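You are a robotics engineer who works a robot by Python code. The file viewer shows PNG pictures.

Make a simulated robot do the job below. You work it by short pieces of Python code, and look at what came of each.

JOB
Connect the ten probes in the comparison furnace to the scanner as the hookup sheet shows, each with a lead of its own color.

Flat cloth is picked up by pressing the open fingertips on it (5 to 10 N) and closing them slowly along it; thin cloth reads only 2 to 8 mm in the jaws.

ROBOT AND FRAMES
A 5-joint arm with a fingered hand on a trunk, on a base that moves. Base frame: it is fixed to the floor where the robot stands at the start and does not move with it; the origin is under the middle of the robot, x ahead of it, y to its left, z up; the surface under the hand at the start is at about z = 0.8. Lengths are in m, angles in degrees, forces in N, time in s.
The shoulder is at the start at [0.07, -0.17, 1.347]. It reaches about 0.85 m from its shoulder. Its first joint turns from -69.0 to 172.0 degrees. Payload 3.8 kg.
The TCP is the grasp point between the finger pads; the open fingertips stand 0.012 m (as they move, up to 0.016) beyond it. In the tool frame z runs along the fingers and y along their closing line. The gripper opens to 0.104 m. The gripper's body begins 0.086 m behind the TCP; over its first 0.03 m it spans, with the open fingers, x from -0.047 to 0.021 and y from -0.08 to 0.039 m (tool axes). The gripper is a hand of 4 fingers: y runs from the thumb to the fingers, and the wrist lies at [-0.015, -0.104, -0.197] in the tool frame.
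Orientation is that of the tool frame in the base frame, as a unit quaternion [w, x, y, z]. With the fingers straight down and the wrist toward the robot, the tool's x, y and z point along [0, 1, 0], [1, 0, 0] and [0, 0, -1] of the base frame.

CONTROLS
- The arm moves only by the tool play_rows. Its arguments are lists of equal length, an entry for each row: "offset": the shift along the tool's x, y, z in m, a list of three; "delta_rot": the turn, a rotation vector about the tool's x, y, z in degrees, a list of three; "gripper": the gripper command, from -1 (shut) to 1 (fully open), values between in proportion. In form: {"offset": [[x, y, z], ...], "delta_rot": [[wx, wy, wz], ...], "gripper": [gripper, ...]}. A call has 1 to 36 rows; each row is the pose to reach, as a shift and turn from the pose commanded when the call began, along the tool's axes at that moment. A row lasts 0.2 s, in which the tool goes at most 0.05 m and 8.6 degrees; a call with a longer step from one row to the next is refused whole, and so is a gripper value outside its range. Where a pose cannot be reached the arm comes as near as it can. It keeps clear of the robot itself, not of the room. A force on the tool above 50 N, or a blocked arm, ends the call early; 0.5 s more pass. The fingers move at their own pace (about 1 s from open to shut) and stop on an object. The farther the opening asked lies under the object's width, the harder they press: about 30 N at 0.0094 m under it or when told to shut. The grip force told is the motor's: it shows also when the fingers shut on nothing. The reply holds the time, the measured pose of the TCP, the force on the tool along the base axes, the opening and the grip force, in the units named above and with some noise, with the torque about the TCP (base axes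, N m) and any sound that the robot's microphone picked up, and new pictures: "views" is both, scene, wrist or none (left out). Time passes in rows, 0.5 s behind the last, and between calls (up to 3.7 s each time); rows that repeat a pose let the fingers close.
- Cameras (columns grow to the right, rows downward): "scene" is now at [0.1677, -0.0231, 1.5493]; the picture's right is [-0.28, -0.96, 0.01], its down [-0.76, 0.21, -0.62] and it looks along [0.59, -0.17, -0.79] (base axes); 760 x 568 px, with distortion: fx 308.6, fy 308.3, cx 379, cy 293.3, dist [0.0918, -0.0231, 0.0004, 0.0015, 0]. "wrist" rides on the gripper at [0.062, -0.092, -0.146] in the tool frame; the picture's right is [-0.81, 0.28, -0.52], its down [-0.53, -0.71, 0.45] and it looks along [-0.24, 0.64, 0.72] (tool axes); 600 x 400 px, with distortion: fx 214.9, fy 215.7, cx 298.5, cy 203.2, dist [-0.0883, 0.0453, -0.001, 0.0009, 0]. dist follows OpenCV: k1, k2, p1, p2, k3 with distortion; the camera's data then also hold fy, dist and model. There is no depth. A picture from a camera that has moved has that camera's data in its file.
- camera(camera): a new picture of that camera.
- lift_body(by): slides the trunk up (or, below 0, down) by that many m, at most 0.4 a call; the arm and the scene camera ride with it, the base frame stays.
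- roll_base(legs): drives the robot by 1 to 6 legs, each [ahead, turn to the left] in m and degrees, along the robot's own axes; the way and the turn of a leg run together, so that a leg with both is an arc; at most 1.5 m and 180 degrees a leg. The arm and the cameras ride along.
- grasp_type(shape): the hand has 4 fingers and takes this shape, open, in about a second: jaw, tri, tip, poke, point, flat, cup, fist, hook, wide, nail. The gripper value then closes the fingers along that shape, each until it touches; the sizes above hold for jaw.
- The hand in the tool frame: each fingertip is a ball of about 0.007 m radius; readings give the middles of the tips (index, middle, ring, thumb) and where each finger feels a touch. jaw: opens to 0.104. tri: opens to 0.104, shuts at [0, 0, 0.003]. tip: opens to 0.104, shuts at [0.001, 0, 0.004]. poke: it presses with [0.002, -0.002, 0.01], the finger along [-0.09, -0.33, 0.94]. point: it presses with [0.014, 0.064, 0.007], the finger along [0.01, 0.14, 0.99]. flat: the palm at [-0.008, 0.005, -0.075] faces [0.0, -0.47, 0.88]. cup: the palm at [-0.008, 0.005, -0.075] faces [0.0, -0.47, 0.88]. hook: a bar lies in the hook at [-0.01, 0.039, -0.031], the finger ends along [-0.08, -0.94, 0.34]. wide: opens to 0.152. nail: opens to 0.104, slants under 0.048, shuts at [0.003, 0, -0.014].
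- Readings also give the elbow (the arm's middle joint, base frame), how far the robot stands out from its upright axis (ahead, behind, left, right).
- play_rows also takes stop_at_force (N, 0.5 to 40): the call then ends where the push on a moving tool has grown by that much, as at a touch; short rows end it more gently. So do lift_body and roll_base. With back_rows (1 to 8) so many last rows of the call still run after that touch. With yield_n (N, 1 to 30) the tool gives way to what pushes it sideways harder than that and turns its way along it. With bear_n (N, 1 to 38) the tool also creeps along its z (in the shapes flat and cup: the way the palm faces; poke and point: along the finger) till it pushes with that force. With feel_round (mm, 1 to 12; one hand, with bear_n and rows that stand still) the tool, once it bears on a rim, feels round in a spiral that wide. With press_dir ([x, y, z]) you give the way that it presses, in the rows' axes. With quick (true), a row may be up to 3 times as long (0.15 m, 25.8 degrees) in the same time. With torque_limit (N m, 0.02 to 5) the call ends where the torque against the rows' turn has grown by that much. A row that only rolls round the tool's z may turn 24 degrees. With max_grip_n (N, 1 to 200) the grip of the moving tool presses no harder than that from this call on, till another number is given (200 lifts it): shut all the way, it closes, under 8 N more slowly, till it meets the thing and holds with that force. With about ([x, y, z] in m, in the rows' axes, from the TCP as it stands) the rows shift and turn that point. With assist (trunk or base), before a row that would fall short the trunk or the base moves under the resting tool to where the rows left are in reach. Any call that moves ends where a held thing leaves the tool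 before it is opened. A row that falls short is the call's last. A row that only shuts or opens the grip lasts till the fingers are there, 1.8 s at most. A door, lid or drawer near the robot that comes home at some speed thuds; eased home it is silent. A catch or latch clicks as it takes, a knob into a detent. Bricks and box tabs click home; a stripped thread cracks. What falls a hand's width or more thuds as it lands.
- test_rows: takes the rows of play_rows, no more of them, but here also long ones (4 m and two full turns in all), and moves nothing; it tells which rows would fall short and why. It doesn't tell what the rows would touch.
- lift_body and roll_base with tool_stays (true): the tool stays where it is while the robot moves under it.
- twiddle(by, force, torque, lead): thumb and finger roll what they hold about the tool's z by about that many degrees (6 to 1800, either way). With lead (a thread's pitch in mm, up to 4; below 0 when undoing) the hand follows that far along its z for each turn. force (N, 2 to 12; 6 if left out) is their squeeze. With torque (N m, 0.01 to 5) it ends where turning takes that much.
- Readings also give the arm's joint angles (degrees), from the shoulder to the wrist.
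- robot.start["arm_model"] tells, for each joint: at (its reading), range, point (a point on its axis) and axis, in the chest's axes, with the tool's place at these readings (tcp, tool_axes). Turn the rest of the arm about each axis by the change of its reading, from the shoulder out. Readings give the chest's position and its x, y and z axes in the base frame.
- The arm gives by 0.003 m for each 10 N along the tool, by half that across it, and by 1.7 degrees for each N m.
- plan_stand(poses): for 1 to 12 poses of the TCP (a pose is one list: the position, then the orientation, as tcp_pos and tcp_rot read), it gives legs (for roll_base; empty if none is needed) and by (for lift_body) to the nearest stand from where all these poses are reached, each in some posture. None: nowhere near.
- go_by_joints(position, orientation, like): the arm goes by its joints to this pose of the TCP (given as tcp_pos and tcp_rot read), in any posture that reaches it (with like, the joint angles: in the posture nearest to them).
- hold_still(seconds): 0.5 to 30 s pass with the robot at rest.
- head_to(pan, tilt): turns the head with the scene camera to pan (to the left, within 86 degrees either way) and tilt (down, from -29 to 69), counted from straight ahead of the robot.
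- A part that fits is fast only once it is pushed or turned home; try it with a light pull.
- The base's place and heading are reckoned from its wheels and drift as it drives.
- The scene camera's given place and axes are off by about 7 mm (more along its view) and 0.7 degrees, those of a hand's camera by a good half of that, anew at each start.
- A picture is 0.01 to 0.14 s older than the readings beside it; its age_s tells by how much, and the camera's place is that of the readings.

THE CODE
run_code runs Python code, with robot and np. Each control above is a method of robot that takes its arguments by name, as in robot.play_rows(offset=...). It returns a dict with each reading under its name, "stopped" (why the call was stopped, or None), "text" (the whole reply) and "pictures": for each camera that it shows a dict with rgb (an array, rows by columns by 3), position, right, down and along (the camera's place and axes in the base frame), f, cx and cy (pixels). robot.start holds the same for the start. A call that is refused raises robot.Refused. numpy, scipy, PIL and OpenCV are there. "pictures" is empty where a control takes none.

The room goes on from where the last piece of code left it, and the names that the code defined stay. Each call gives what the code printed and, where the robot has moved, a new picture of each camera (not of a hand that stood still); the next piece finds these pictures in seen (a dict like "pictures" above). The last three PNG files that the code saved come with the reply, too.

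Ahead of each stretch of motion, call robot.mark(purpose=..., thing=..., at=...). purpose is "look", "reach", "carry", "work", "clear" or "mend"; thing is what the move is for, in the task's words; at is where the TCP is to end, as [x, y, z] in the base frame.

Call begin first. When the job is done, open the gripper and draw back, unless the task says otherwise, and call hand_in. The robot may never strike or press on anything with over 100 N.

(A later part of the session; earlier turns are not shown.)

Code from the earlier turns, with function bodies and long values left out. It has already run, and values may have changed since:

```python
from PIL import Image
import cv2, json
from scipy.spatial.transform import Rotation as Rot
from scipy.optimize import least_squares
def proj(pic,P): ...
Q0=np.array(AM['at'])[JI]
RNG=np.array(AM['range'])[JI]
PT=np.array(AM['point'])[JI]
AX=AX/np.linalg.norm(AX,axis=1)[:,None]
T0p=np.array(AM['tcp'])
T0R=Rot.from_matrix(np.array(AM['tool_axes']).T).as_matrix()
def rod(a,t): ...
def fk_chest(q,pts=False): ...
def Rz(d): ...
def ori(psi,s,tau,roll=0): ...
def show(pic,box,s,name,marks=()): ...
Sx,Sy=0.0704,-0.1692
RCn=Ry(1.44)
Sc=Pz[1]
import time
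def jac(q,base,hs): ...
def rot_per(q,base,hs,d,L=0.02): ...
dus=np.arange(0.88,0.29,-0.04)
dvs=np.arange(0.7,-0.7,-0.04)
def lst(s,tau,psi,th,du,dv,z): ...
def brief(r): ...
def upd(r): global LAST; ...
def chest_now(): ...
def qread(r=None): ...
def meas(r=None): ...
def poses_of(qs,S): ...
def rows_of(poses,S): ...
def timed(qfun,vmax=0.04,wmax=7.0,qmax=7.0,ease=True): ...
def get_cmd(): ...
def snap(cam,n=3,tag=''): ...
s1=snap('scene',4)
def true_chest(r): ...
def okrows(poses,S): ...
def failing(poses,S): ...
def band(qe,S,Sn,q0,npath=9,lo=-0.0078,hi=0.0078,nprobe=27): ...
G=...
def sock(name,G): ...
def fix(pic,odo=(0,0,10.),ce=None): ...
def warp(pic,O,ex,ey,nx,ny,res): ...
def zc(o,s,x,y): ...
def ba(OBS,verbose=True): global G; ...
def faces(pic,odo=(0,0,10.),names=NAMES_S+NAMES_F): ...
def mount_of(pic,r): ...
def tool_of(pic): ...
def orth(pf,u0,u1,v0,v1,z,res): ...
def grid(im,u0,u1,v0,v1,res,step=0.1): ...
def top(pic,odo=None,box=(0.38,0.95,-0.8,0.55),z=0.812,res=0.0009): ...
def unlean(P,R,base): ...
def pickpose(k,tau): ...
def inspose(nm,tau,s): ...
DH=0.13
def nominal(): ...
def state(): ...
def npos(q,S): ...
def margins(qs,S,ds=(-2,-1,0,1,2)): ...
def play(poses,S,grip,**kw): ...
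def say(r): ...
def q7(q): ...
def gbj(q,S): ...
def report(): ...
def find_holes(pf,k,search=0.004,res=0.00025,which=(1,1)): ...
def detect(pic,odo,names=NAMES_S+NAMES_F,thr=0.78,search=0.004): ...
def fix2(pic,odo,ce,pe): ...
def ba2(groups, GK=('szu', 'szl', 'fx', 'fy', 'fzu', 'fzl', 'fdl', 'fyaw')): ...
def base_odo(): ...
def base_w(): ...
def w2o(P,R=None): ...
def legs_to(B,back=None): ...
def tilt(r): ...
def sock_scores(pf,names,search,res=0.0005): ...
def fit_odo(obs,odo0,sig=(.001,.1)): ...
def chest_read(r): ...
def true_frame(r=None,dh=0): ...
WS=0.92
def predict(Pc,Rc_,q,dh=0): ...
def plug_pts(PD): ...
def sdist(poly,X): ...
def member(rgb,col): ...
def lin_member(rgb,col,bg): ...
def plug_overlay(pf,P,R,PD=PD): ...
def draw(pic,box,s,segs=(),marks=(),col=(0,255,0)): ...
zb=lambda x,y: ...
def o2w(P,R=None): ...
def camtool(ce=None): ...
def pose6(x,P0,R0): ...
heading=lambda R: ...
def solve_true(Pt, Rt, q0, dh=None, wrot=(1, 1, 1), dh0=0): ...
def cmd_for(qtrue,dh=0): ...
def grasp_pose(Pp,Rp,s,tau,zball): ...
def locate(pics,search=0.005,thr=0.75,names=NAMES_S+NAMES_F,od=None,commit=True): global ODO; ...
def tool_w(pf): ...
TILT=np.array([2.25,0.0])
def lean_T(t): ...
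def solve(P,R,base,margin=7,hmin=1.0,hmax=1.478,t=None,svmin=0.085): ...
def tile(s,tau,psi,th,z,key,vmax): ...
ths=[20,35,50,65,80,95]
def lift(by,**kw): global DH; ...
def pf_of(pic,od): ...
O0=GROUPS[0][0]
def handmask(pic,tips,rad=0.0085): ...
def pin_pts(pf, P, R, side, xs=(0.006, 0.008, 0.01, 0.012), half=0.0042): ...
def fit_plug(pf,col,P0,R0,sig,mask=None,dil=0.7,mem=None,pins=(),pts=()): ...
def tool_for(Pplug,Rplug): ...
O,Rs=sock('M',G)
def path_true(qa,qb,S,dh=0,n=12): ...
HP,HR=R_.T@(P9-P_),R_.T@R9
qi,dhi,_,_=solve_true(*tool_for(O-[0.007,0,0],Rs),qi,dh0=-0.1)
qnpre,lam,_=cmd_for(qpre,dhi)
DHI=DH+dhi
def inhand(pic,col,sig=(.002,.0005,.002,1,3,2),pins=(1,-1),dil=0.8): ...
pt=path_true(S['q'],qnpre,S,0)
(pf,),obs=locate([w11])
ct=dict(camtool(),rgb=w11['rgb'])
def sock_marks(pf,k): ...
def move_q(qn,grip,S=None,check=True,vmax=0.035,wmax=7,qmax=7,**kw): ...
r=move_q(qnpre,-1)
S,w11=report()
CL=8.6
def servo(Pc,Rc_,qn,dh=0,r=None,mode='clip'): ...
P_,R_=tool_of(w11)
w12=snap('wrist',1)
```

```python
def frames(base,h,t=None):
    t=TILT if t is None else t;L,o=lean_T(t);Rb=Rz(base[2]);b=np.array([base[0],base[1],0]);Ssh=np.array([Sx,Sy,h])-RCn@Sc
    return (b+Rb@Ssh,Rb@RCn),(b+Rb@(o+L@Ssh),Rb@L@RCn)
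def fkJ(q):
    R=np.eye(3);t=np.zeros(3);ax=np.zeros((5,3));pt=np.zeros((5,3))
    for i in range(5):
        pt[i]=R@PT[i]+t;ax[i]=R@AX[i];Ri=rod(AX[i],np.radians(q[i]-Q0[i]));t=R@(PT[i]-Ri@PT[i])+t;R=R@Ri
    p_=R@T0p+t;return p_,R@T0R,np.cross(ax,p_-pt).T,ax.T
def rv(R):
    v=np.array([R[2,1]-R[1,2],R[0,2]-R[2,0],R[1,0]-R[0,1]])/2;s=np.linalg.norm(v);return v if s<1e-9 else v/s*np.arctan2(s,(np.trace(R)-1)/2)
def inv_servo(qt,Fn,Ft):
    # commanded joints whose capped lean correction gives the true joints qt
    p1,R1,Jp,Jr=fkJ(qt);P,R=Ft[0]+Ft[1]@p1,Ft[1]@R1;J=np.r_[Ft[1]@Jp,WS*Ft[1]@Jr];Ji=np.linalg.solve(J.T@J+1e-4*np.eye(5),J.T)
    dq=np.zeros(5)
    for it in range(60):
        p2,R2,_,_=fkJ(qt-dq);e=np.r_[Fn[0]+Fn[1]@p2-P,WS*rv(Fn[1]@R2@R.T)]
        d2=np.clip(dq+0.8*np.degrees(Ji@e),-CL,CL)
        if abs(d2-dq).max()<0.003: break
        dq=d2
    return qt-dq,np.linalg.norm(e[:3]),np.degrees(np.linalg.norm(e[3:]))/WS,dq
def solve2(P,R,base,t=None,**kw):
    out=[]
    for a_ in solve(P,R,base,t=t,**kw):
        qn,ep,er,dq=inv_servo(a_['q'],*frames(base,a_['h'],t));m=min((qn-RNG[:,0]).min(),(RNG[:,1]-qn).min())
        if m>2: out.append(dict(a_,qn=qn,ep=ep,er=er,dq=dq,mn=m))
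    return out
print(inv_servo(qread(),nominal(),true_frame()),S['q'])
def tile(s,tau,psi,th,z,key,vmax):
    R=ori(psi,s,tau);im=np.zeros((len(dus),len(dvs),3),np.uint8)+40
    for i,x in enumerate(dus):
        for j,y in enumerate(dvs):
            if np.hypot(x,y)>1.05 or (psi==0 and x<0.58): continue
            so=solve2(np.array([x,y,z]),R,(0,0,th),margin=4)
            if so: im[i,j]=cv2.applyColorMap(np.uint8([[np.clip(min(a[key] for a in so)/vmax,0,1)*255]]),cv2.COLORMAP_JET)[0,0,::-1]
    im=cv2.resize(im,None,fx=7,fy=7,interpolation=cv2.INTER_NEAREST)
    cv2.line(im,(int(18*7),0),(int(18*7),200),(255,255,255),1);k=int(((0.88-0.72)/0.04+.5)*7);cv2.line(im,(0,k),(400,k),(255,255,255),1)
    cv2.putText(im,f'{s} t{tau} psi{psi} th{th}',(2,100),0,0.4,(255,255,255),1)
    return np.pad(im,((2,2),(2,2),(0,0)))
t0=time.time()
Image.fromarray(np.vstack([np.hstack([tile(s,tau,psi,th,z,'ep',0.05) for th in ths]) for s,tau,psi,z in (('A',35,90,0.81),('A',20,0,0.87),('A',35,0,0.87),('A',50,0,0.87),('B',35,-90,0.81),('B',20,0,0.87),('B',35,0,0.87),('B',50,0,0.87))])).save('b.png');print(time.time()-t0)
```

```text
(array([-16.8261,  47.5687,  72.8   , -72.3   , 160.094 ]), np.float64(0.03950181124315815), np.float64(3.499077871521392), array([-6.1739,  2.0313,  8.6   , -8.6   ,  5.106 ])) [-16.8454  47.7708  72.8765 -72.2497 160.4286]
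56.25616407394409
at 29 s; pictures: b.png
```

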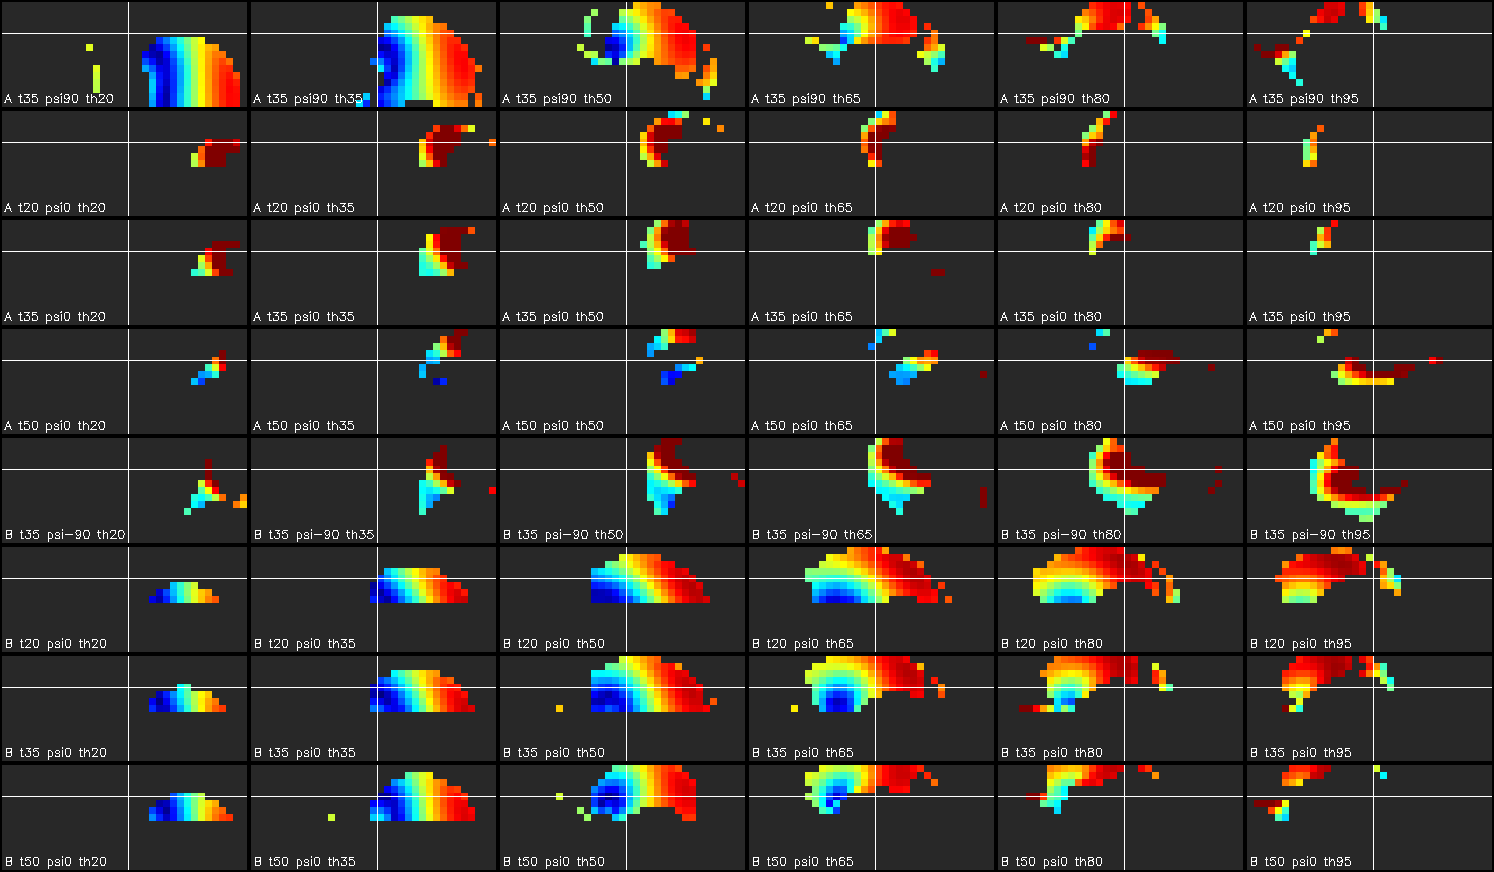

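```python
res=[]
Pi,Ri=tool_for(O-[0.007,0,0],Rs)
for bu in (0.11,0.14,0.17):
  for bv in np.arange(0.08,0.36,0.03):
    for th in range(25,66,5):
        for a_ in solve2(Pi,Ri,(bu,bv,th),margin=5):
            res.append((a_['ep'],(bu,bv,th),a_))
res.sort(key=lambda x:x[0])
for e,b,a_ in res[:40]: print('%.1f'%(e*1e3),np.round(b,2),'er%.1f h%.3f ru%.1f sv%.2f'%(a_['er'],a_['h'],a_['ru'],a_['sv']),a_['q'].round(),a_['dq'].round(1),a_['elbow'].round(2))
print(base_w(),solve2(Pi,Ri,base_w()))
```

```text
19.7 [ 0.17  0.26 40.  ] er0.5 h1.224 ru0.4 sv0.19 [  -9.   51.  112. -109.  149.] [-2.4  1.9  8.6 -7.2  2. ] [ 0.5  -0.03  1.01]
19.8 [ 0.17  0.23 45.  ] er0.5 h1.256 ru0.1 sv0.19 [ -13.   50.  109. -108.  156.] [-2.7  1.8  8.6 -7.4  2.3] [ 0.51 -0.04  1.04]
20.0 [ 0.17  0.32 35.  ] er0.6 h1.240 ru0.6 sv0.18 [ -10.   52.  108. -101.  146.] [-2.7  2.1  8.6 -7.5  2.2] [0.47 0.   1.03]
20.1 [ 0.14  0.26 40.  ] er0.6 h1.215 ru0.6 sv0.19 [  -3.   51.  107. -107.  145.] [-2.7  1.8  8.6 -7.3  2.1] [ 0.49 -0.02  1.  ]
20.2 [ 0.17  0.29 40.  ] er0.8 h1.268 ru0.3 sv0.18 [ -14.   52.  106. -100.  153.] [-3.   2.1  8.6 -7.8  2.6] [ 0.49 -0.01  1.06]
20.4 [ 0.17  0.2  50.  ] er0.8 h1.285 ru0.2 sv0.19 [ -16.   49.  106. -106.  161.] [-3.1  1.8  8.6 -7.6  2.7] [ 0.52 -0.05  1.06]
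20.6 [ 0.14  0.23 45.  ] er1.0 h1.253 ru0.4 sv0.18 [  -8.   50.  104. -105.  152.] [-3.1  1.8  8.6 -7.7  2.5] [ 0.49 -0.03  1.03]
20.9 [ 0.17  0.26 45.  ] er1.1 h1.294 ru0.0 sv0.18 [-18.  51. 104. -99. 159.] [-3.4  2.   8.6 -8.   2.9] [ 0.5  -0.02  1.08]
21.0 [ 0.14  0.32 35.  ] er1.0 h1.227 ru0.9 sv0.18 [  -4.   51.  103. -100.  142.] [-3.   2.   8.6 -7.6  2.3] [0.46 0.01 1.01]
21.0 [ 0.11  0.17 50.  ] er1.3 h1.235 ru0.5 sv0.18 [  -2.   50.  100. -109.  151.] [-3.2  1.5  8.6 -7.8  2.5] [ 0.5  -0.04  1.02]
21.5 [ 0.14  0.14 55.  ] er1.3 h1.278 ru0.0 sv0.18 [ -10.   48.  101. -108.  160.] [-3.4  1.5  8.6 -7.8  2.8] [ 0.52 -0.05  1.05]
21.7 [ 0.17  0.17 55.  ] er1.2 h1.313 ru0.4 sv0.18 [ -19.   48.  102. -104.  166.] [-3.5  1.7  8.6 -7.8  3. ] [ 0.53 -0.05  1.09]
21.7 [ 0.17  0.35 35.  ] er1.4 h1.277 ru0.5 sv0.17 [-14.  52. 102. -92. 150.] [-3.4  2.3  8.6 -8.1  2.9] [0.46 0.02 1.07]
21.7 [ 0.14  0.29 40.  ] er1.4 h1.262 ru0.6 sv0.18 [ -9.  51. 101. -98. 149.] [-3.4  2.   8.6 -8.   2.7] [0.47 0.   1.05]
22.0 [ 0.14  0.2  50.  ] er1.5 h1.286 ru0.1 sv0.18 [ -12.   49.  100. -103.  158.] [-3.5  1.7  8.6 -8.   2.9] [ 0.5  -0.03  1.06]
22.0 [ 0.11  0.23 45.  ] er1.6 h1.244 ru0.7 sv0.18 [  -3.   51.   98. -103.  148.] [-3.4  1.7  8.6 -8.   2.7] [ 0.48 -0.01  1.03]
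22.2 [ 0.17  0.23 50.  ] er1.5 h1.319 ru0.2 sv0.18 [-21.  49. 101. -98. 165.] [-3.7  1.9  8.6 -8.1  3.2] [ 0.51 -0.03  1.1 ]
22.5 [ 0.17  0.32 40.  ] er1.6 h1.302 ru0.2 sv0.17 [-18.  52. 100. -92. 156.] [-3.8  2.3  8.6 -8.3  3.3] [0.48 0.01 1.09]
23.0 [ 0.11  0.08 60.  ] er2.1 h1.271 ru0.2 sv0.18 [  -4.   48.   94. -109.  159.] [-3.8  1.2  8.6 -8.2  3. ] [ 0.52 -0.06  1.04]
23.1 [ 0.14  0.26 45.  ] er1.8 h1.292 ru0.3 sv0.18 [-13.  50.  98. -96. 155.] [-3.8  2.   8.6 -8.2  3.1] [ 0.48 -0.01  1.08]
23.4 [ 0.11  0.14 55.  ] er2.1 h1.277 ru0.3 sv0.18 [  -6.   49.   95. -105.  157.] [-3.8  1.4  8.6 -8.2  3. ] [ 0.5  -0.04  1.05]
23.7 [ 0.11  0.29 40.  ] er2.0 h1.250 ru0.9 sv0.17 [ -3.  51.  96. -97. 145.] [-3.7  1.9  8.6 -8.2  2.9] [0.46 0.01 1.04]
23.8 [ 0.17  0.29 45.  ] er1.9 h1.324 ru0.0 sv0.17 [-22.  51.  98. -92. 162.] [-4.1  2.2  8.6 -8.5  3.6] [ 0.49 -0.    1.11]
24.0 [ 0.14  0.11 60.  ] er2.1 h1.314 ru0.2 sv0.18 [ -12.   47.   95. -105.  165.] [-4.   1.4  8.6 -8.2  3.2] [ 0.53 -0.05  1.08]
24.1 [ 0.14  0.35 35.  ] er1.9 h1.268 ru0.8 sv0.17 [ -8.  52.  97. -91. 145.] [-3.8  2.2  8.6 -8.3  3. ] [0.45 0.03 1.05]
24.3 [ 0.11  0.2  50.  ] er2.2 h1.282 ru0.4 sv0.18 [  -7.   50.   94. -100.  155.] [-4.   1.7  8.6 -8.4  3.1] [ 0.48 -0.02  1.06]
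24.3 [ 0.14  0.17 55.  ] er2.1 h1.317 ru0.1 sv0.18 [ -14.   48.   96. -100.  163.] [-4.   1.6  8.6 -8.3  3.3] [ 0.51 -0.04  1.09]
25.4 [ 0.14  0.23 50.  ] er2.3 h1.321 ru0.1 sv0.17 [-16.  49.  95. -95. 161.] [-4.2  1.9  8.6 -8.5  3.5] [ 0.49 -0.02  1.1 ]
25.6 [ 0.14  0.32 40.  ] er2.3 h1.297 ru0.5 sv0.17 [-13.  51.  95. -90. 152.] [-4.2  2.2  8.6 -8.5  3.4] [0.46 0.02 1.08]
26.0 [ 0.17  0.35 40.  ] er2.3 h1.329 ru0.2 sv0.16 [-21.  52.  95. -85. 159.] [-4.6  2.6  8.6 -8.6  4. ] [0.47 0.03 1.12]
26.0 [ 0.11  0.26 45.  ] er2.5 h1.286 ru0.6 sv0.17 [ -8.  50.  92. -94. 151.] [-4.2  1.9  8.6 -8.6  3.3] [0.46 0.   1.07]
26.7 [ 0.11  0.35 35.  ] er2.5 h1.252 ru1.0 sv0.17 [ -2.  51.  92. -90. 140.] [-4.1  2.1  8.6 -8.5  3.1] [0.44 0.05 1.04]
27.0 [ 0.14  0.29 45.  ] er2.6 h1.324 ru0.3 sv0.17 [-16.  51.  93. -89. 158.] [-4.6  2.2  8.6 -8.6  3.8] [0.47 0.01 1.11]
27.1 [ 0.11  0.11 60.  ] er2.9 h1.315 ru0.1 sv0.17 [  -8.   47.   89. -101.  162.] [-4.5  1.3  8.6 -8.6  3.5] [ 0.51 -0.04  1.08]
27.1 [ 0.17  0.32 45.  ] er2.5 h1.349 ru0.1 sv0.16 [-24.  51.  93. -85. 164.] [-4.9  2.5  8.6 -8.6  4.3] [0.48 0.02 1.14]
27.3 [ 0.11  0.17 55.  ] er2.8 h1.317 ru0.2 sv0.17 [-10.  48.  89. -97. 160.] [-4.5  1.6  8.6 -8.6  3.6] [ 0.49 -0.02  1.09]
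28.1 [ 0.14  0.2  55.  ] er2.8 h1.348 ru0.1 sv0.17 [-18.  48.  91. -93. 166.] [-4.7  1.8  8.6 -8.6  3.8] [ 0.5  -0.02  1.12]
28.2 [ 0.11  0.32 40.  ] er2.8 h1.287 ru0.8 sv0.16 [ -7.  51.  90. -88. 147.] [-4.6  2.1  8.6 -8.6  3.6] [0.45 0.04 1.07]
28.2 [ 0.11  0.23 50.  ] er2.9 h1.318 ru0.4 sv0.17 [-11.  49.  89. -92. 157.] [-4.7  1.8  8.6 -8.6  3.8] [ 0.47 -0.    1.1 ]
29.0 [ 0.14  0.26 50.  ] er2.9 h1.349 ru0.0 sv0.16 [-19.  49.  90. -88. 163.] [-5.   2.1  8.6 -8.6  4.1] [0.48 0.01 1.13]
[ 0.1119  0.3006 49.214 ] [{'h': np.float64(1.3702573504691755), 'q': array([-16.1245,  49.4965,  78.0631, -77.5526, 160.6355]), 'm': np.float64(11.364486232973036), 'n': array([ 0.1144,  0.4964, -0.7526, -0.3183, -0.2699, -0.0052]), 'sv': np.float64(0.14816578167524003), 'lam': np.float64(0.006174325724753637), 'lamf': np.float64(0.012955791733512693), 'elbow': array([0.4601, 0.0499, 1.1503]), 'ru': np.float64(0.31418309815400003), 'rz': np.float64(2.0664807566335153), 'qn': array([ -9.5235,  47.2786,  69.4631, -68.9526, 155.3801]), 'ep': np.float64(0.040183748539586804), 'er': np.float64(4.008197250478989), 'dq': array([-6.601 ,  2.2179,  8.6   , -8.6   ,  5.2554]), 'mn': np.float64(16.619903665099685)}]
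at 29 s; pictures: none, as the robot has not moved
```

```python
def nominal_dh(dh=0):
    c,R=nominal();return c+[0,0,dh],R
def cmd_for(qtrue,dh=0):
    qn,ep,er,dq=inv_servo(qtrue,nominal_dh(dh),true_frame(dh=dh));return qn,ep,er
def predict(Pc,Rc_,q,dh=0):
    P,R,qq,_=servo(Pc,Rc_,q,dh,mode='iter');return P,R,qq
def model_now(S):
    P,R,q=predict(S['P'],S['R'],S['q']);return (*o2w(P,R),q)
qi,dhi,_,_=solve_true(*tool_for(O-[0.007,0,0],Rs),qi,dh0=-0.1);print(dhi,DHI-DH)
r=lift(dhi);say(r);print(tilt(r))
S=state()
qpre,_,e1,e2=solve_true(*tool_for(O-[0.027,0,0],Rs),qi,dh=0);qn,ep,er=cmd_for(qpre);print(qpre,e2,qn,S['q'],ep)
def step_q(qn,grip,S,fr=(0.55,1.0),**kw):
    ps=poses_of([S['q']+(qn-S['q'])*t for t in fr],S);f=failing(ps,S)
    if f: print('test fails',okrows(ps,S));return None
    r=play(ps,S,grip,**kw);say(r);return r
r=step_q(qn,-1,S)
S,w12=report()
def view(pic,k,box=(200,180,340,290),s=8,name='a.png'):
    (pf,),obs=locate([pic]);P_,R_=tool_w(pf);O,Rs=sock(k,G)
    print('plug-socket mm',((P_+R_@HP-O)*1e3).round(1),'deg',Rot.from_matrix(R_@HR).as_rotvec(degrees=True).round(2),[o[1] for o in obs])
    ct=dict(camtool(),rgb=pic['rgb']);Image.fromarray(draw(pic,box,s,plug_overlay(ct,HP,HR),[(sock_marks(pf,k),(255,255,0))])).save(name);return pf,P_,R_
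pf,P_,R_=view(w12,'M');Pm,Rm,_=model_now(S);print('model-true',(Pm-P_)*1e3,Rot.from_matrix(Rm@R_.T).as_rotvec(degrees=True))
```

```text
-0.11727841582424499 -0.11830901174262196
clock: 31.2 | tcp_pos: [0.7735, -0.1413, 0.8391] | wrist_force: [0.5, 0.2, -0.4] | ft_torque: [0.01, -0.01, 0.0] | grip_width: 0.0175 | finger_force: 29.9 | fingertips: [[0.0001, 0.0159, 0.0047], [-0.0079, -0.0028, -0.0579], [-0.0246, -0.0041, -0.0662], [0.0008, -0.0182, 0.0029]] | touch: [[-0.0002, 0.012, 0.0047], -, -, [0.0001, -0.0131, 0.0034]] | joint angles: [-22.4, 49.5, 0.0, 81.3, 0.0, -80.8, 164.7] | robot x, y, heading: [0.1634, 0.2557, 38.0] | chest position: [0.1962, 0.211, 1.3723] | stops so far: 4
[2.2286 0.0013]
[-19.642   49.5803  82.7735 -79.9945 163.3217] [-0.0253  0.0304 -0.0193] [-14.1169  47.4354  74.1735 -71.3945 158.7784] [-16.8253  47.7496  72.8    -72.2033 160.414 ] 0.03298219150113218
clock: 32.5 | tcp_pos: [0.7915, -0.1156, 0.8463] | wrist_force: [-0.2, 0.4, -0.9] | ft_torque: [0.03, 0.04, -0.02] | grip_width: 0.0175 | finger_force: 29.5 | fingertips: [[0.0001, 0.0159, 0.0047], [-0.0079, -0.0028, -0.0579], [-0.0246, -0.0041, -0.0662], [0.0008, -0.0182, 0.0029]] | touch: [[0.0002, 0.0121, 0.0036], -, -, [-0.0001, -0.0131, 0.0025]] | joint angles: [-19.9, 49.2, 0.0, 82.6, 0.0, -80.6, 163.2] | joints allow a turn about the tool's z of: [0.0, 0.0] | robot x, y, heading: [0.1634, 0.2557, 38.0] | chest position: [0.1961, 0.2107, 1.3722] | stops so far: 5 | stopped in row 2: the arm was blocked; the commanded pose is now the measured one
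cmd [ 0.7992 -0.0849  0.8486] q [-14.5  47.4  74.2 -71.9 158.8] res [ 0.2  0.5 -0.9] | cmd-true mm [ 7.8 29.8  3.8] deg [ 1.77 -1.55  2.4 ] dq [-5.4  1.8  8.4 -8.7  4.4] n [-0.18 -0.51  0.84]
locate n 9 odo [ 0.0004  0.0184 10.9372] rms 0.10 pe [[0.0, -0.0, 0.41, 0.11, 0.15, -0.0]]
plug-socket mm [-31.7  -2.9  -5.1] deg [-0.35  0.85 -0.63] ['1', '2', '3', '6', '7', 'D', 'E', 'H', 'M']
model-true [ 1.0195 -0.1149  2.4994] [-0.0502 -0.3663  0.2113]
at 33 s; pictures: scene, wrist, a.png
```

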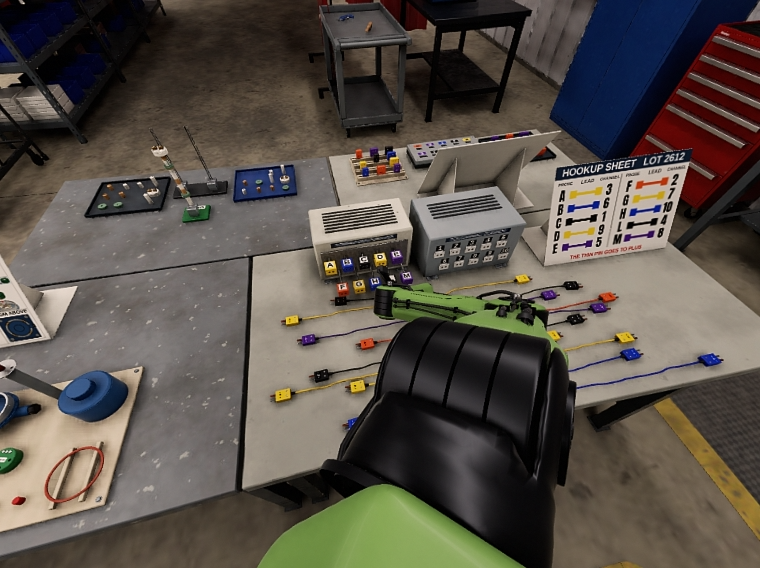

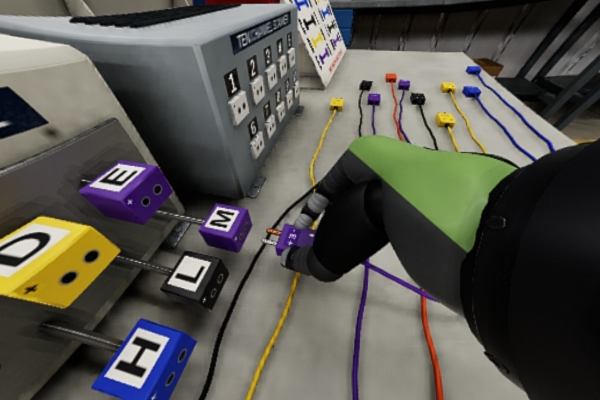

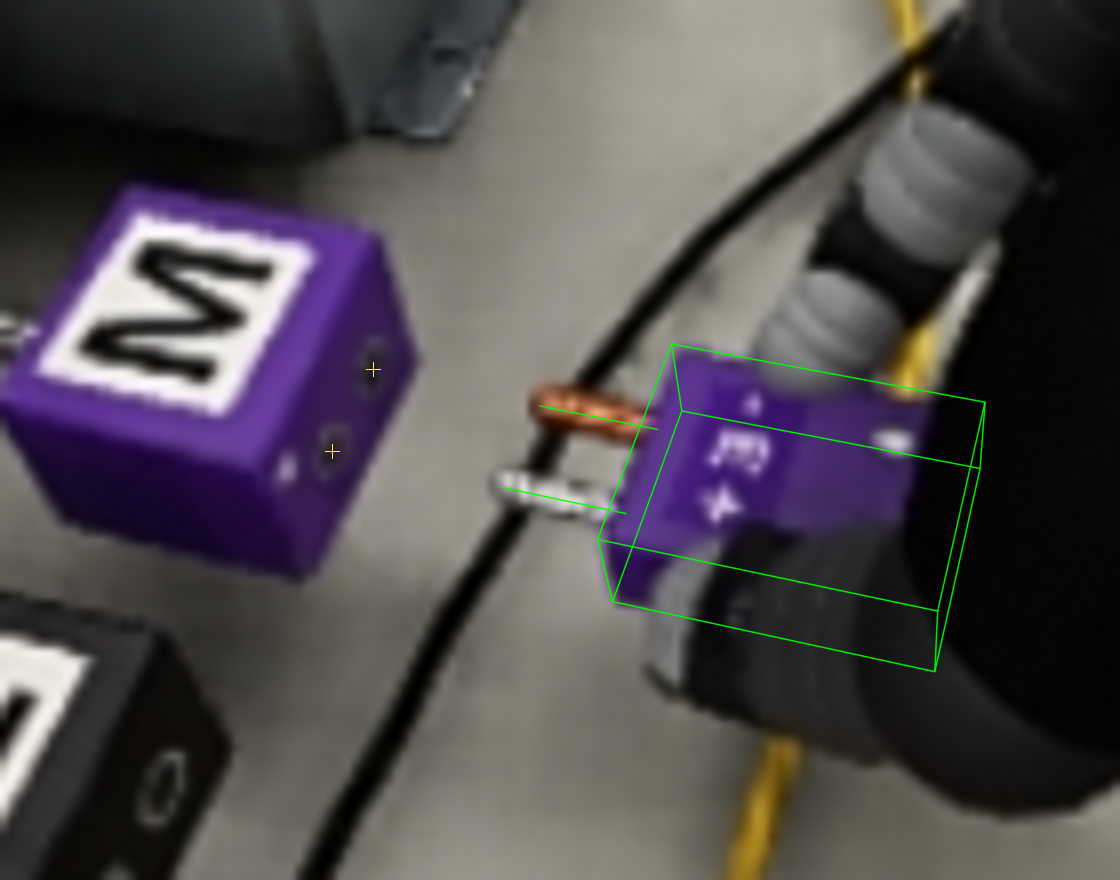

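```python
def aim(Pplug,Rplug,S,P_,R_,wrot=(1,1,1)):
    # command that takes the plug to this world pose, given where the hand is seen now
    Pm,Rm,qm=model_now(S);Pt,Rt=tool_for(Pplug,Rplug)
    Rb=Rm@R_.T;q,_,e1,e2=solve_true(Pt+(Pm-P_),Rb@Rt,qm,dh=0,wrot=wrot)
    # keep the plug's front (not the TCP) on its point when the turn cannot be met
    c,Rch=true_frame();Rq=Rb.T@o2w(c,Rch@fk_chest(q)[1])[1]
    q,_,e1,e2=solve_true(Pplug-Rq@HP+(Pm-P_),Rb@Rt,q,dh=0,wrot=wrot)
    qn,ep,er=cmd_for(q);return qn,e2,ep
qn,e2,ep=aim(O-[0.0185,0,0],Rs,S,P_,R_);print(qn,e2,ep)
r=step_q(qn,-1,S,fr=(1.0,))
S,w13=report();pf,P_,R_=view(w13,'M',(220,195,330,275),10);Pm,Rm,_=model_now(S);print('model-true',(Pm-P_)*1e3,Rot.from_matrix(Rm@R_.T).as_rotvec(degrees=True))
```

```text
[-12.7132  47.6672  72.8571 -70.6342 157.7655] [ 0.0409 -0.0471  0.0301] 0.034141651210314726
clock: 33.7 | tcp_pos: [0.7984, -0.1197, 0.8456] | wrist_force: [-0.1, 0.9, 0.3] | ft_torque: [-0.01, 0.03, 0.01] | grip_width: 0.0175 | finger_force: 30.7 | fingertips: [[0.0001, 0.0159, 0.0047], [-0.0079, -0.0028, -0.0579], [-0.0246, -0.0041, -0.0662], [0.0008, -0.0182, 0.0029]] | touch: [[0.0003, 0.0122, 0.0037], -, -, [-0.0002, -0.0124, 0.0031]] | joint angles: [-18.6, 49.3, 0.0, 80.9, 0.0, -79.7, 162.0] | joints allow a turn about the tool's z of: [0.0, 0.0] | robot x, y, heading: [0.1634, 0.2557, 38.0] | chest position: [0.1964, 0.2107, 1.3722] | stops so far: 6 | stopped in row 1: the arm was blocked; the commanded pose is now the measured one
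cmd [ 0.8083 -0.0863  0.8507] q [-13.1  47.5  72.5 -70.9 157.7] res [ 0.2  0.5 -0.8] | cmd-true mm [ 9.5 31.5  2.9] deg [ 1.95 -1.95  2.4 ] dq [-5.5  1.8  8.4 -8.8  4.3] n [-0.21 -0.5   0.84]
locate n 4 odo [ 0.0008  0.0187 10.9498] rms 0.05 pe [[0.0, 0.0, -2.27, 0.09, 0.03, 0.0]]
plug-socket mm [-23.2  -4.1  -4.7] deg [-0.56  0.86 -0.29] ['1', '3', 'D', 'E']
model-true [1.5952 0.0602 2.7789] [ 0.1044 -0.5446  0.0567]
at 34 s; pictures: scene, wrist, a.png
```

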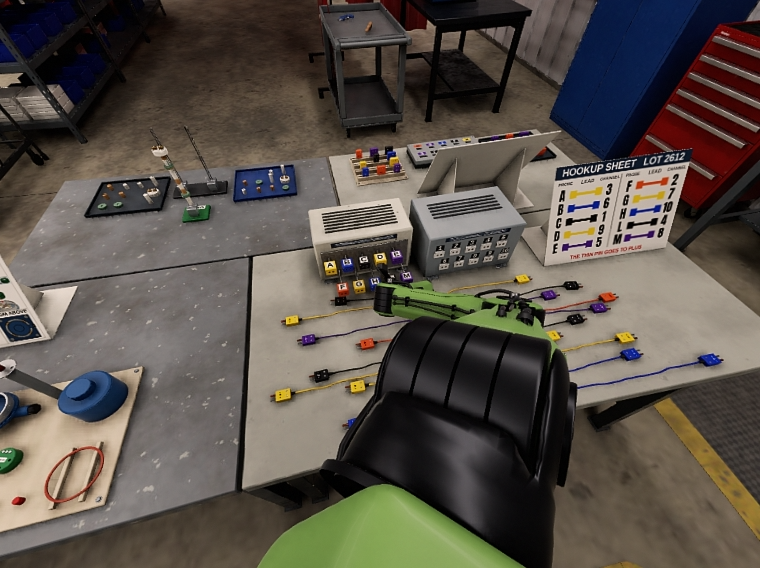

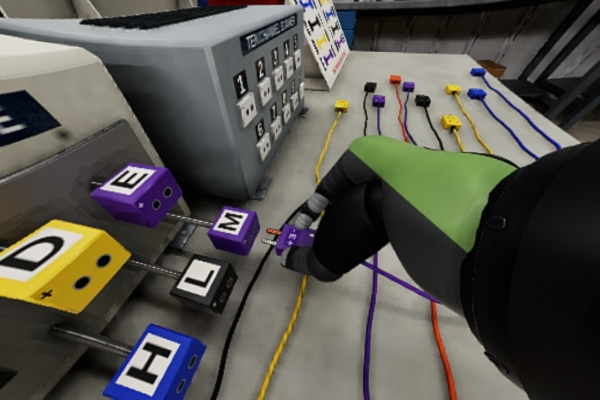

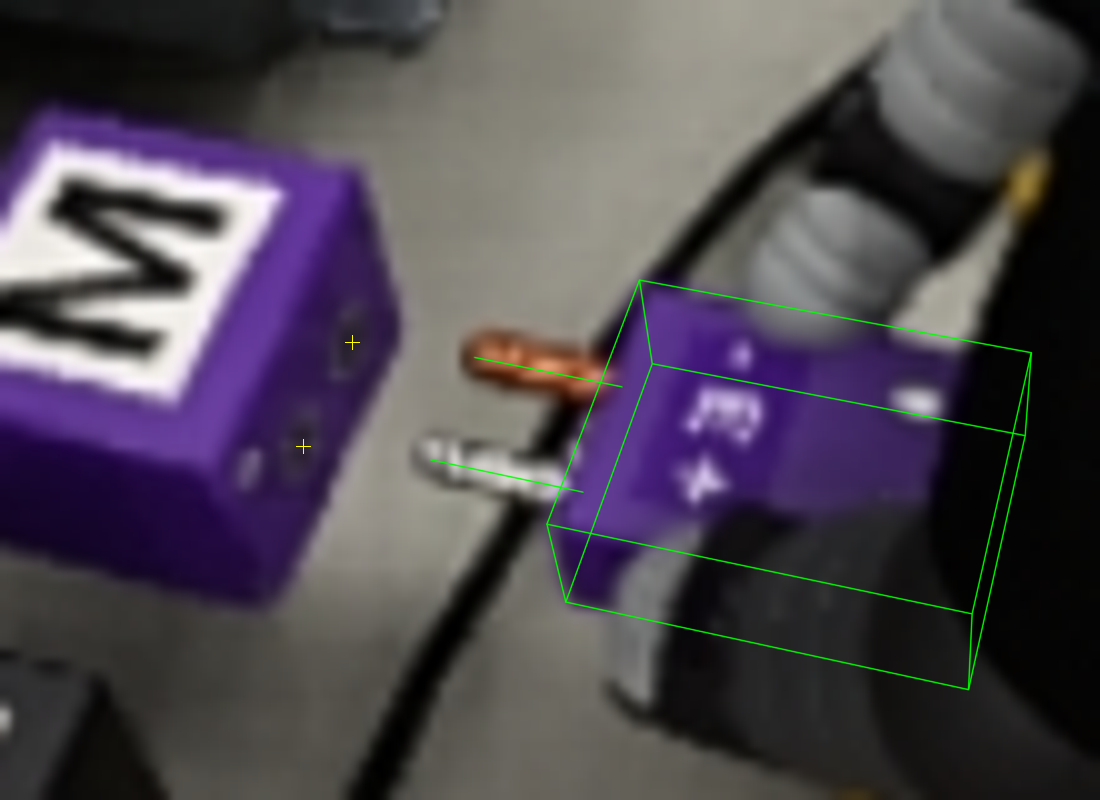

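```python
im=np.hstack([show(s1,(140,400,300,500),5,None),show(s1,(500,370,620,470),5,None)]);Image.fromarray(np.clip(im.astype(float)**0.6*255**0.4,0,255).astype(np.uint8)).save('a.png')
im=orth(fix(s1,O0),0.2,0.9,-1.1,0.9,0.0,0.0015);im=np.clip(im.astype(float)**0.6*255**0.4,0,255).astype(np.uint8);Image.fromarray(grid(im,0.2,0.9,-1.1,0.9,0.0015)).save('b.png')
for b in ((0.157,0.33,34),(0.15,0.29,38),(0.16,0.28,40),(0.15,0.26,41),(0.13,0.25,42)):
    for a_ in solve2(Pi,Ri,b,margin=5): print(b,'%.1f'%(a_['ep']*1e3),'h%.3f'%a_['h'],a_['q'].round(),a_['qn'].round())
S=state()
for q in ([-10,50,98,-95,150],[-8,50,100,-100,148],[-6,50,102,-104,146]):
    qs=timed(lambda t:S['q']+(np.array(q)-S['q'])*t);print(q,okrows(poses_of(qs,S),S))
```

```text
(0.157, 0.33, 34) 20.5 h1.234 [ -7.  52. 105. -99. 143.] [ -4.  50.  96. -92. 141.]
(0.15, 0.29, 38) 20.3 h1.234 [  -7.   51.  106. -103.  146.] [ -4.  49.  97. -95. 144.]
(0.16, 0.28, 40) 20.2 h1.253 [ -11.   51.  106. -102.  151.] [ -8.  49.  97. -94. 148.]
(0.15, 0.26, 41) 20.1 h1.236 [  -8.   51.  107. -105.  149.] [ -5.  49.  98. -98. 146.]
(0.13, 0.25, 42) 20.6 h1.231 [  -4.   51.  103. -105.  147.] [ -1.  49.  95. -97. 144.]
[-10, 50, 98, -95, 150] None
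[-8, 50, 100, -100, 148] None
[-6, 50, 102, -104, 146] None
at 34 s; pictures: scene, wrist, a.png, b.png
```

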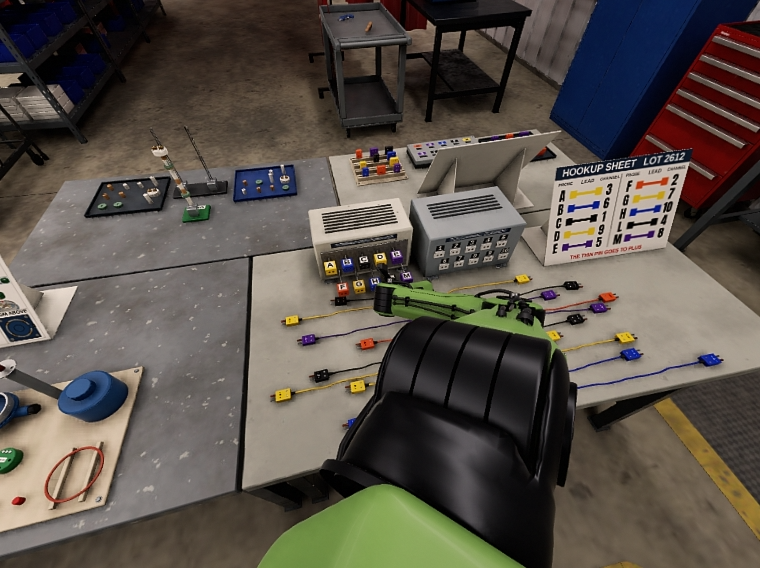

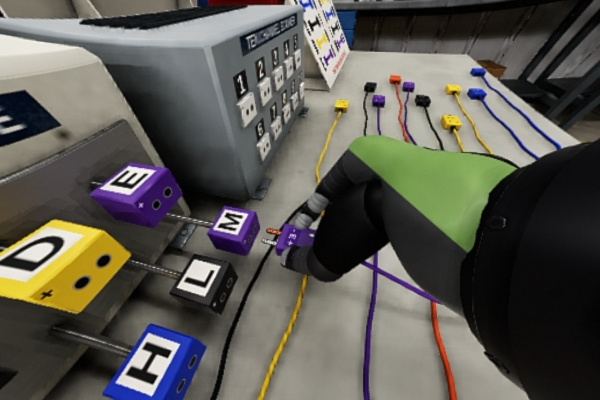

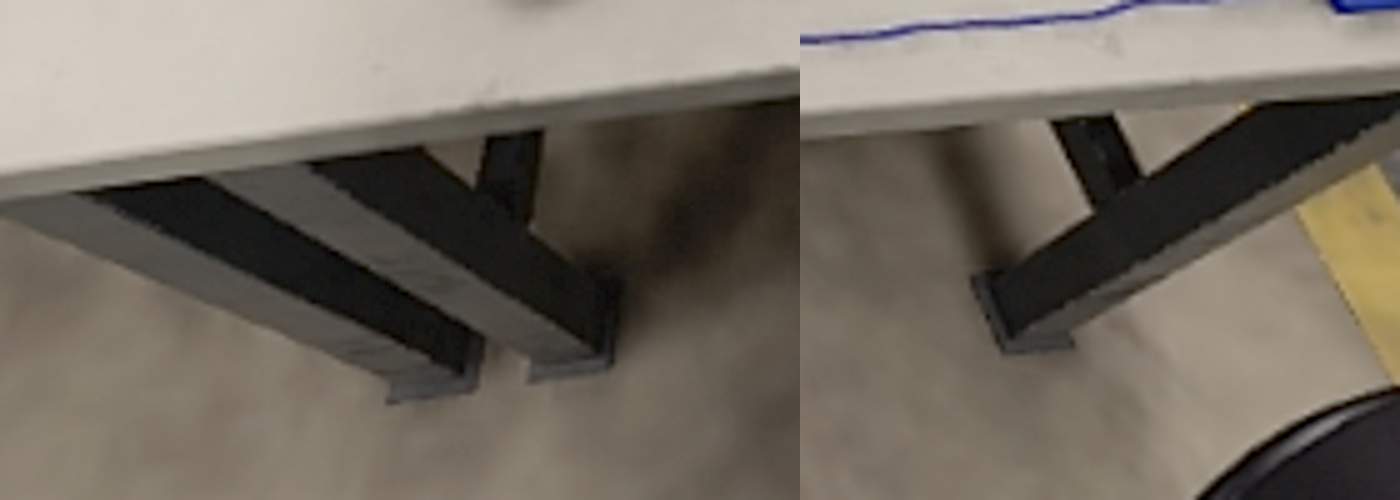

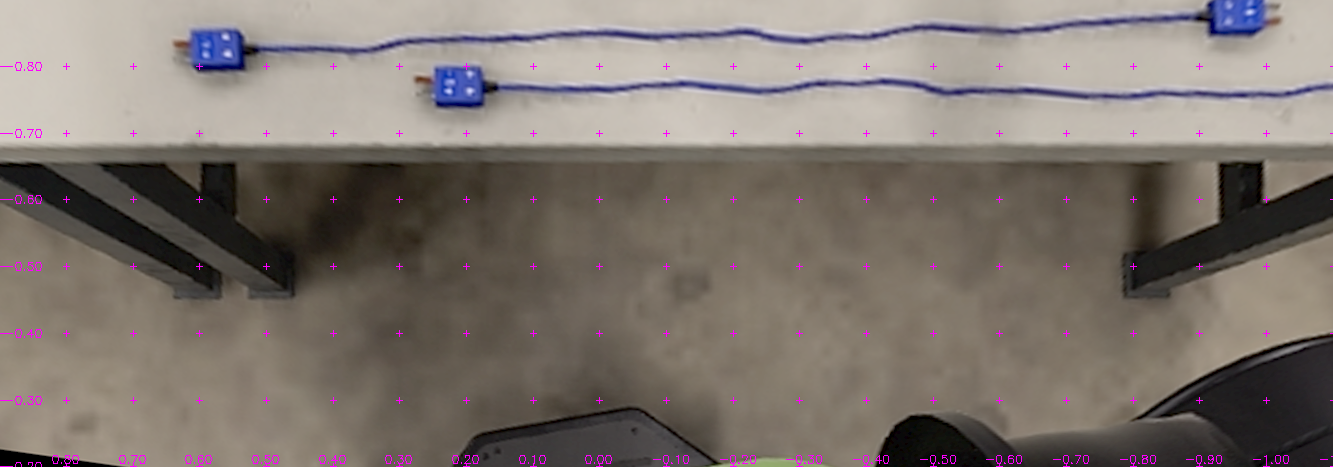

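```python
robot.mark(purpose='mend',thing='purple plug to probe M (better stand)',at=w2o(tool_for(O,Rs)[0]).tolist())
r=upd(robot.roll_base(legs=[[0,-15.5],[0.048,0]]));say(r);print(tilt(r))
S,w14=report();s14=snap('scene',2)
(pf,ps_),obs=locate([w14,s14],search=0.012);print(base_w(),tool_w(pf)[0])
qi,dhi,e1,e2=solve_true(*tool_for(O-[0.007,0,0],Rs),np.array([-7,52,105,-99,143.]),dh0=-0.13);print(qi,dhi,cmd_for(qi,dhi))
qpre,_,e1,e2=solve_true(*tool_for(O-[0.03,0,0],Rs),qi,dh=dhi);qnpre,ep,er=cmd_for(qpre,dhi);print(qpre,e2,qnpre,ep)
print(path_true(S['q'],qnpre,S,0))
```

```text
clock: 36.4 | tcp_pos: [0.7231, -0.2531, 0.8483] | wrist_force: [-0.6, 0.2, 0.2] | ft_torque: [-0.01, 0.02, 0.02] | grip_width: 0.0175 | finger_force: 30.2 | fingertips: [[0.0001, 0.0159, 0.0047], [-0.0079, -0.0028, -0.0579], [-0.0246, -0.0041, -0.0662], [0.0008, -0.0182, 0.0029]] | touch: [[0.0001, 0.0117, 0.0041], -, -, [0.0001, -0.0132, 0.0031]] | joint angles: [-18.4, 49.2, 0.0, 80.7, 0.0, -79.6, 161.8] | robot x, y, heading: [0.2076, 0.272, 22.9] | chest position: [0.2273, 0.2227, 1.3717] | stops so far: 6
[ 2.1899 -0.0462]
cmd [ 0.7334 -0.2291  0.8475] q [-13.7  47.4  72.6 -71.3 157.8] res [ 0.2  0.2 -0.4] | cmd-true mm [10.7 23.5  0.3] deg [ 0.93 -1.5   2.06] dq [-4.7  1.8  8.1 -8.3  4. ] n [-0.33 -0.43  0.84]
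locate n 14 odo [ 0.0001  0.0192 10.5282] rms 0.08 pe [[0.53, 0.31, -1.18, 0.16, 0.15, -0.03], [-0.53, -0.31, -0.17, -0.07, 0.08, -0.02]]
[ 0.1545  0.3246 33.55  ] [ 0.7569 -0.0963  0.8457]
[  -3.6834   51.322   106.1286 -101.9652  140.7466] -0.1530268846854994 (array([ -1.2756,  49.4805,  97.7871, -95.2505, 138.9082]), np.float64(0.01839368304232437), np.float64(0.48105907835475503))
[  -7.9065   52.3866  110.8629 -104.4277  144.1946] [-0.7259  0.338  -0.2009] [ -5.8452  50.4948 103.0058 -97.8275 142.5149] 0.019259609171432258
[[ 0.7525 -0.1008  0.8467  0.031   0.7835 -0.1108  0.842 ]
 [ 0.7618 -0.0841  0.859   0.0291  0.7931 -0.0933  0.8543]
 [ 0.77   -0.0679  0.872   0.0275  0.8015 -0.0763  0.8672]
 [ 0.7772 -0.0521  0.8854  0.0263  0.8088 -0.0598  0.8807]
 [ 0.7837 -0.0366  0.8993  0.0248  0.8155 -0.0434  0.8945]
 [ 0.7891 -0.0216  0.9135  0.0237  0.8211 -0.0276  0.9088]
 [ 0.7934 -0.0072  0.9281  0.023   0.8256 -0.0124  0.9235]
 [ 0.7967  0.0066  0.9429  0.0225  0.829   0.0022  0.9384]
 [ 0.799   0.0197  0.9579  0.0223  0.8314  0.0161  0.9535]
 [ 0.8003  0.0322  0.9731  0.0223  0.8328  0.0294  0.9687]
 [ 0.8006  0.044   0.9883  0.0225  0.8331  0.042   0.984 ]
 [ 0.8     0.0552  1.0035  0.0229  0.8326  0.054   0.9993]]
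at 36 s; pictures: scene, wrist
```

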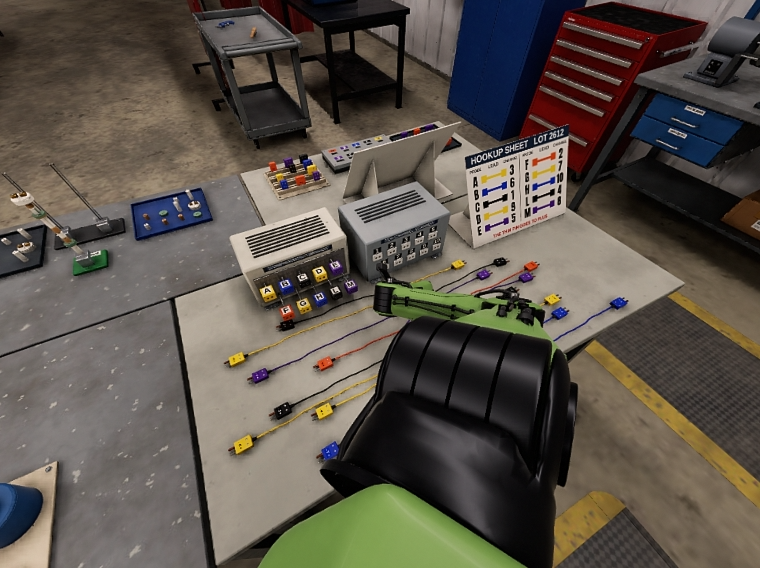

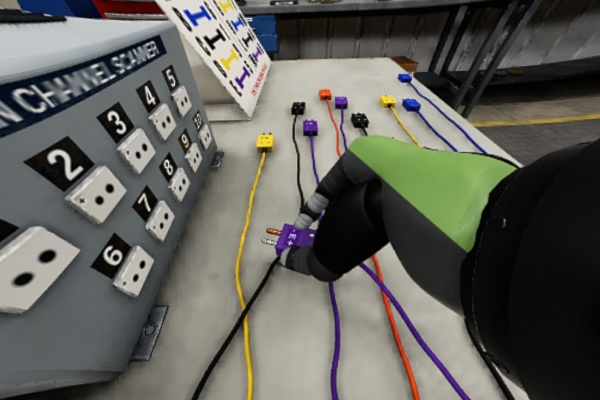

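```python
robot.mark(purpose='carry',thing='purple plug to probe M',at=w2o(tool_for(O,Rs)[0]).tolist())
r=move_q(qnpre,-1,S)
if r is not None:
    r=lift(dhi);say(r);print(tilt(r))
S,w15=report();pf,P_,R_=view(w15,'M',(220,195,330,275),10);Pm,Rm,_=model_now(S);print('model-true',(Pm-P_)*1e3,Rot.from_matrix(Rm@R_.T).as_rotvec(degrees=True))
```

```text
clock: 39.0 | tcp_pos: [0.7872, -0.117, 0.9979] | wrist_force: [-0.7, -0.6, -0.3] | ft_torque: [0.01, -0.02, -0.02] | grip_width: 0.0175 | finger_force: 30.2 | fingertips: [[0.0001, 0.0159, 0.0047], [-0.0079, -0.0028, -0.0579], [-0.0246, -0.0041, -0.0662], [0.0008, -0.0182, 0.0029]] | touch: [[-0.0001, 0.0122, 0.0044], -, -, [0.0, -0.013, 0.0038]] | joint angles: [-9.1, 52.2, 0.0, 111.4, 0.0, -105.6, 145.2] | joints allow a turn about the tool's z of: [0.0, 0.0] | robot x, y, heading: [0.2076, 0.272, 22.9] | chest position: [0.229, 0.2228, 1.3722] | stops so far: 7 | stopped in row 8: the arm was blocked; the commanded pose is now the measured one
clock: 41.3 | tcp_pos: [0.7895, -0.1086, 0.8482] | wrist_force: [0.3, 0.2, -0.5] | ft_torque: [-0.02, 0.02, -0.01] | grip_width: 0.0172 | finger_force: 30.3 | fingertips: [[0.0001, 0.0159, 0.0047], [-0.0079, -0.0028, -0.0579], [-0.0246, -0.0041, -0.0662], [0.0013, -0.017, 0.0018]] | touch: [[0.0, 0.0127, 0.0042], -, -, [0.0007, -0.0126, 0.0024]] | joint angles: [-8.7, 52.3, 0.0, 111.2, 0.0, -104.8, 144.9] | robot x, y, heading: [0.2076, 0.272, 22.9] | chest position: [0.2264, 0.2266, 1.2213] | stops so far: 7
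[2.2126 0.0059]
cmd [ 0.7959 -0.0937  0.8372] q [ -6.5  50.4 103.2 -98.2 142.9] res [ 0.3  0.5 -0.4] | cmd-true mm [ 5.3 14.4 -8.5] deg [-0.66  0.02 -0.12] dq [-2.2  1.9  8.  -6.6  2. ] n [-0.4  -0.73  0.56]
locate n 9 odo [-0.0025  0.0211 10.4872] rms 0.12 pe [[-0.0, 0.0, 0.27, 0.02, 0.12, -0.0]]
plug-socket mm [-36.1  -0.5  -3.9] deg [-0.57  0.17 -0.75] ['1', '2', '3', '6', '7', 'D', 'E', 'H', 'M']
model-true [-0.9863 -1.5248  1.3351] [-0.2405 -0.0254  0.026 ]
at 42 s; pictures: scene, wrist, a.png
```

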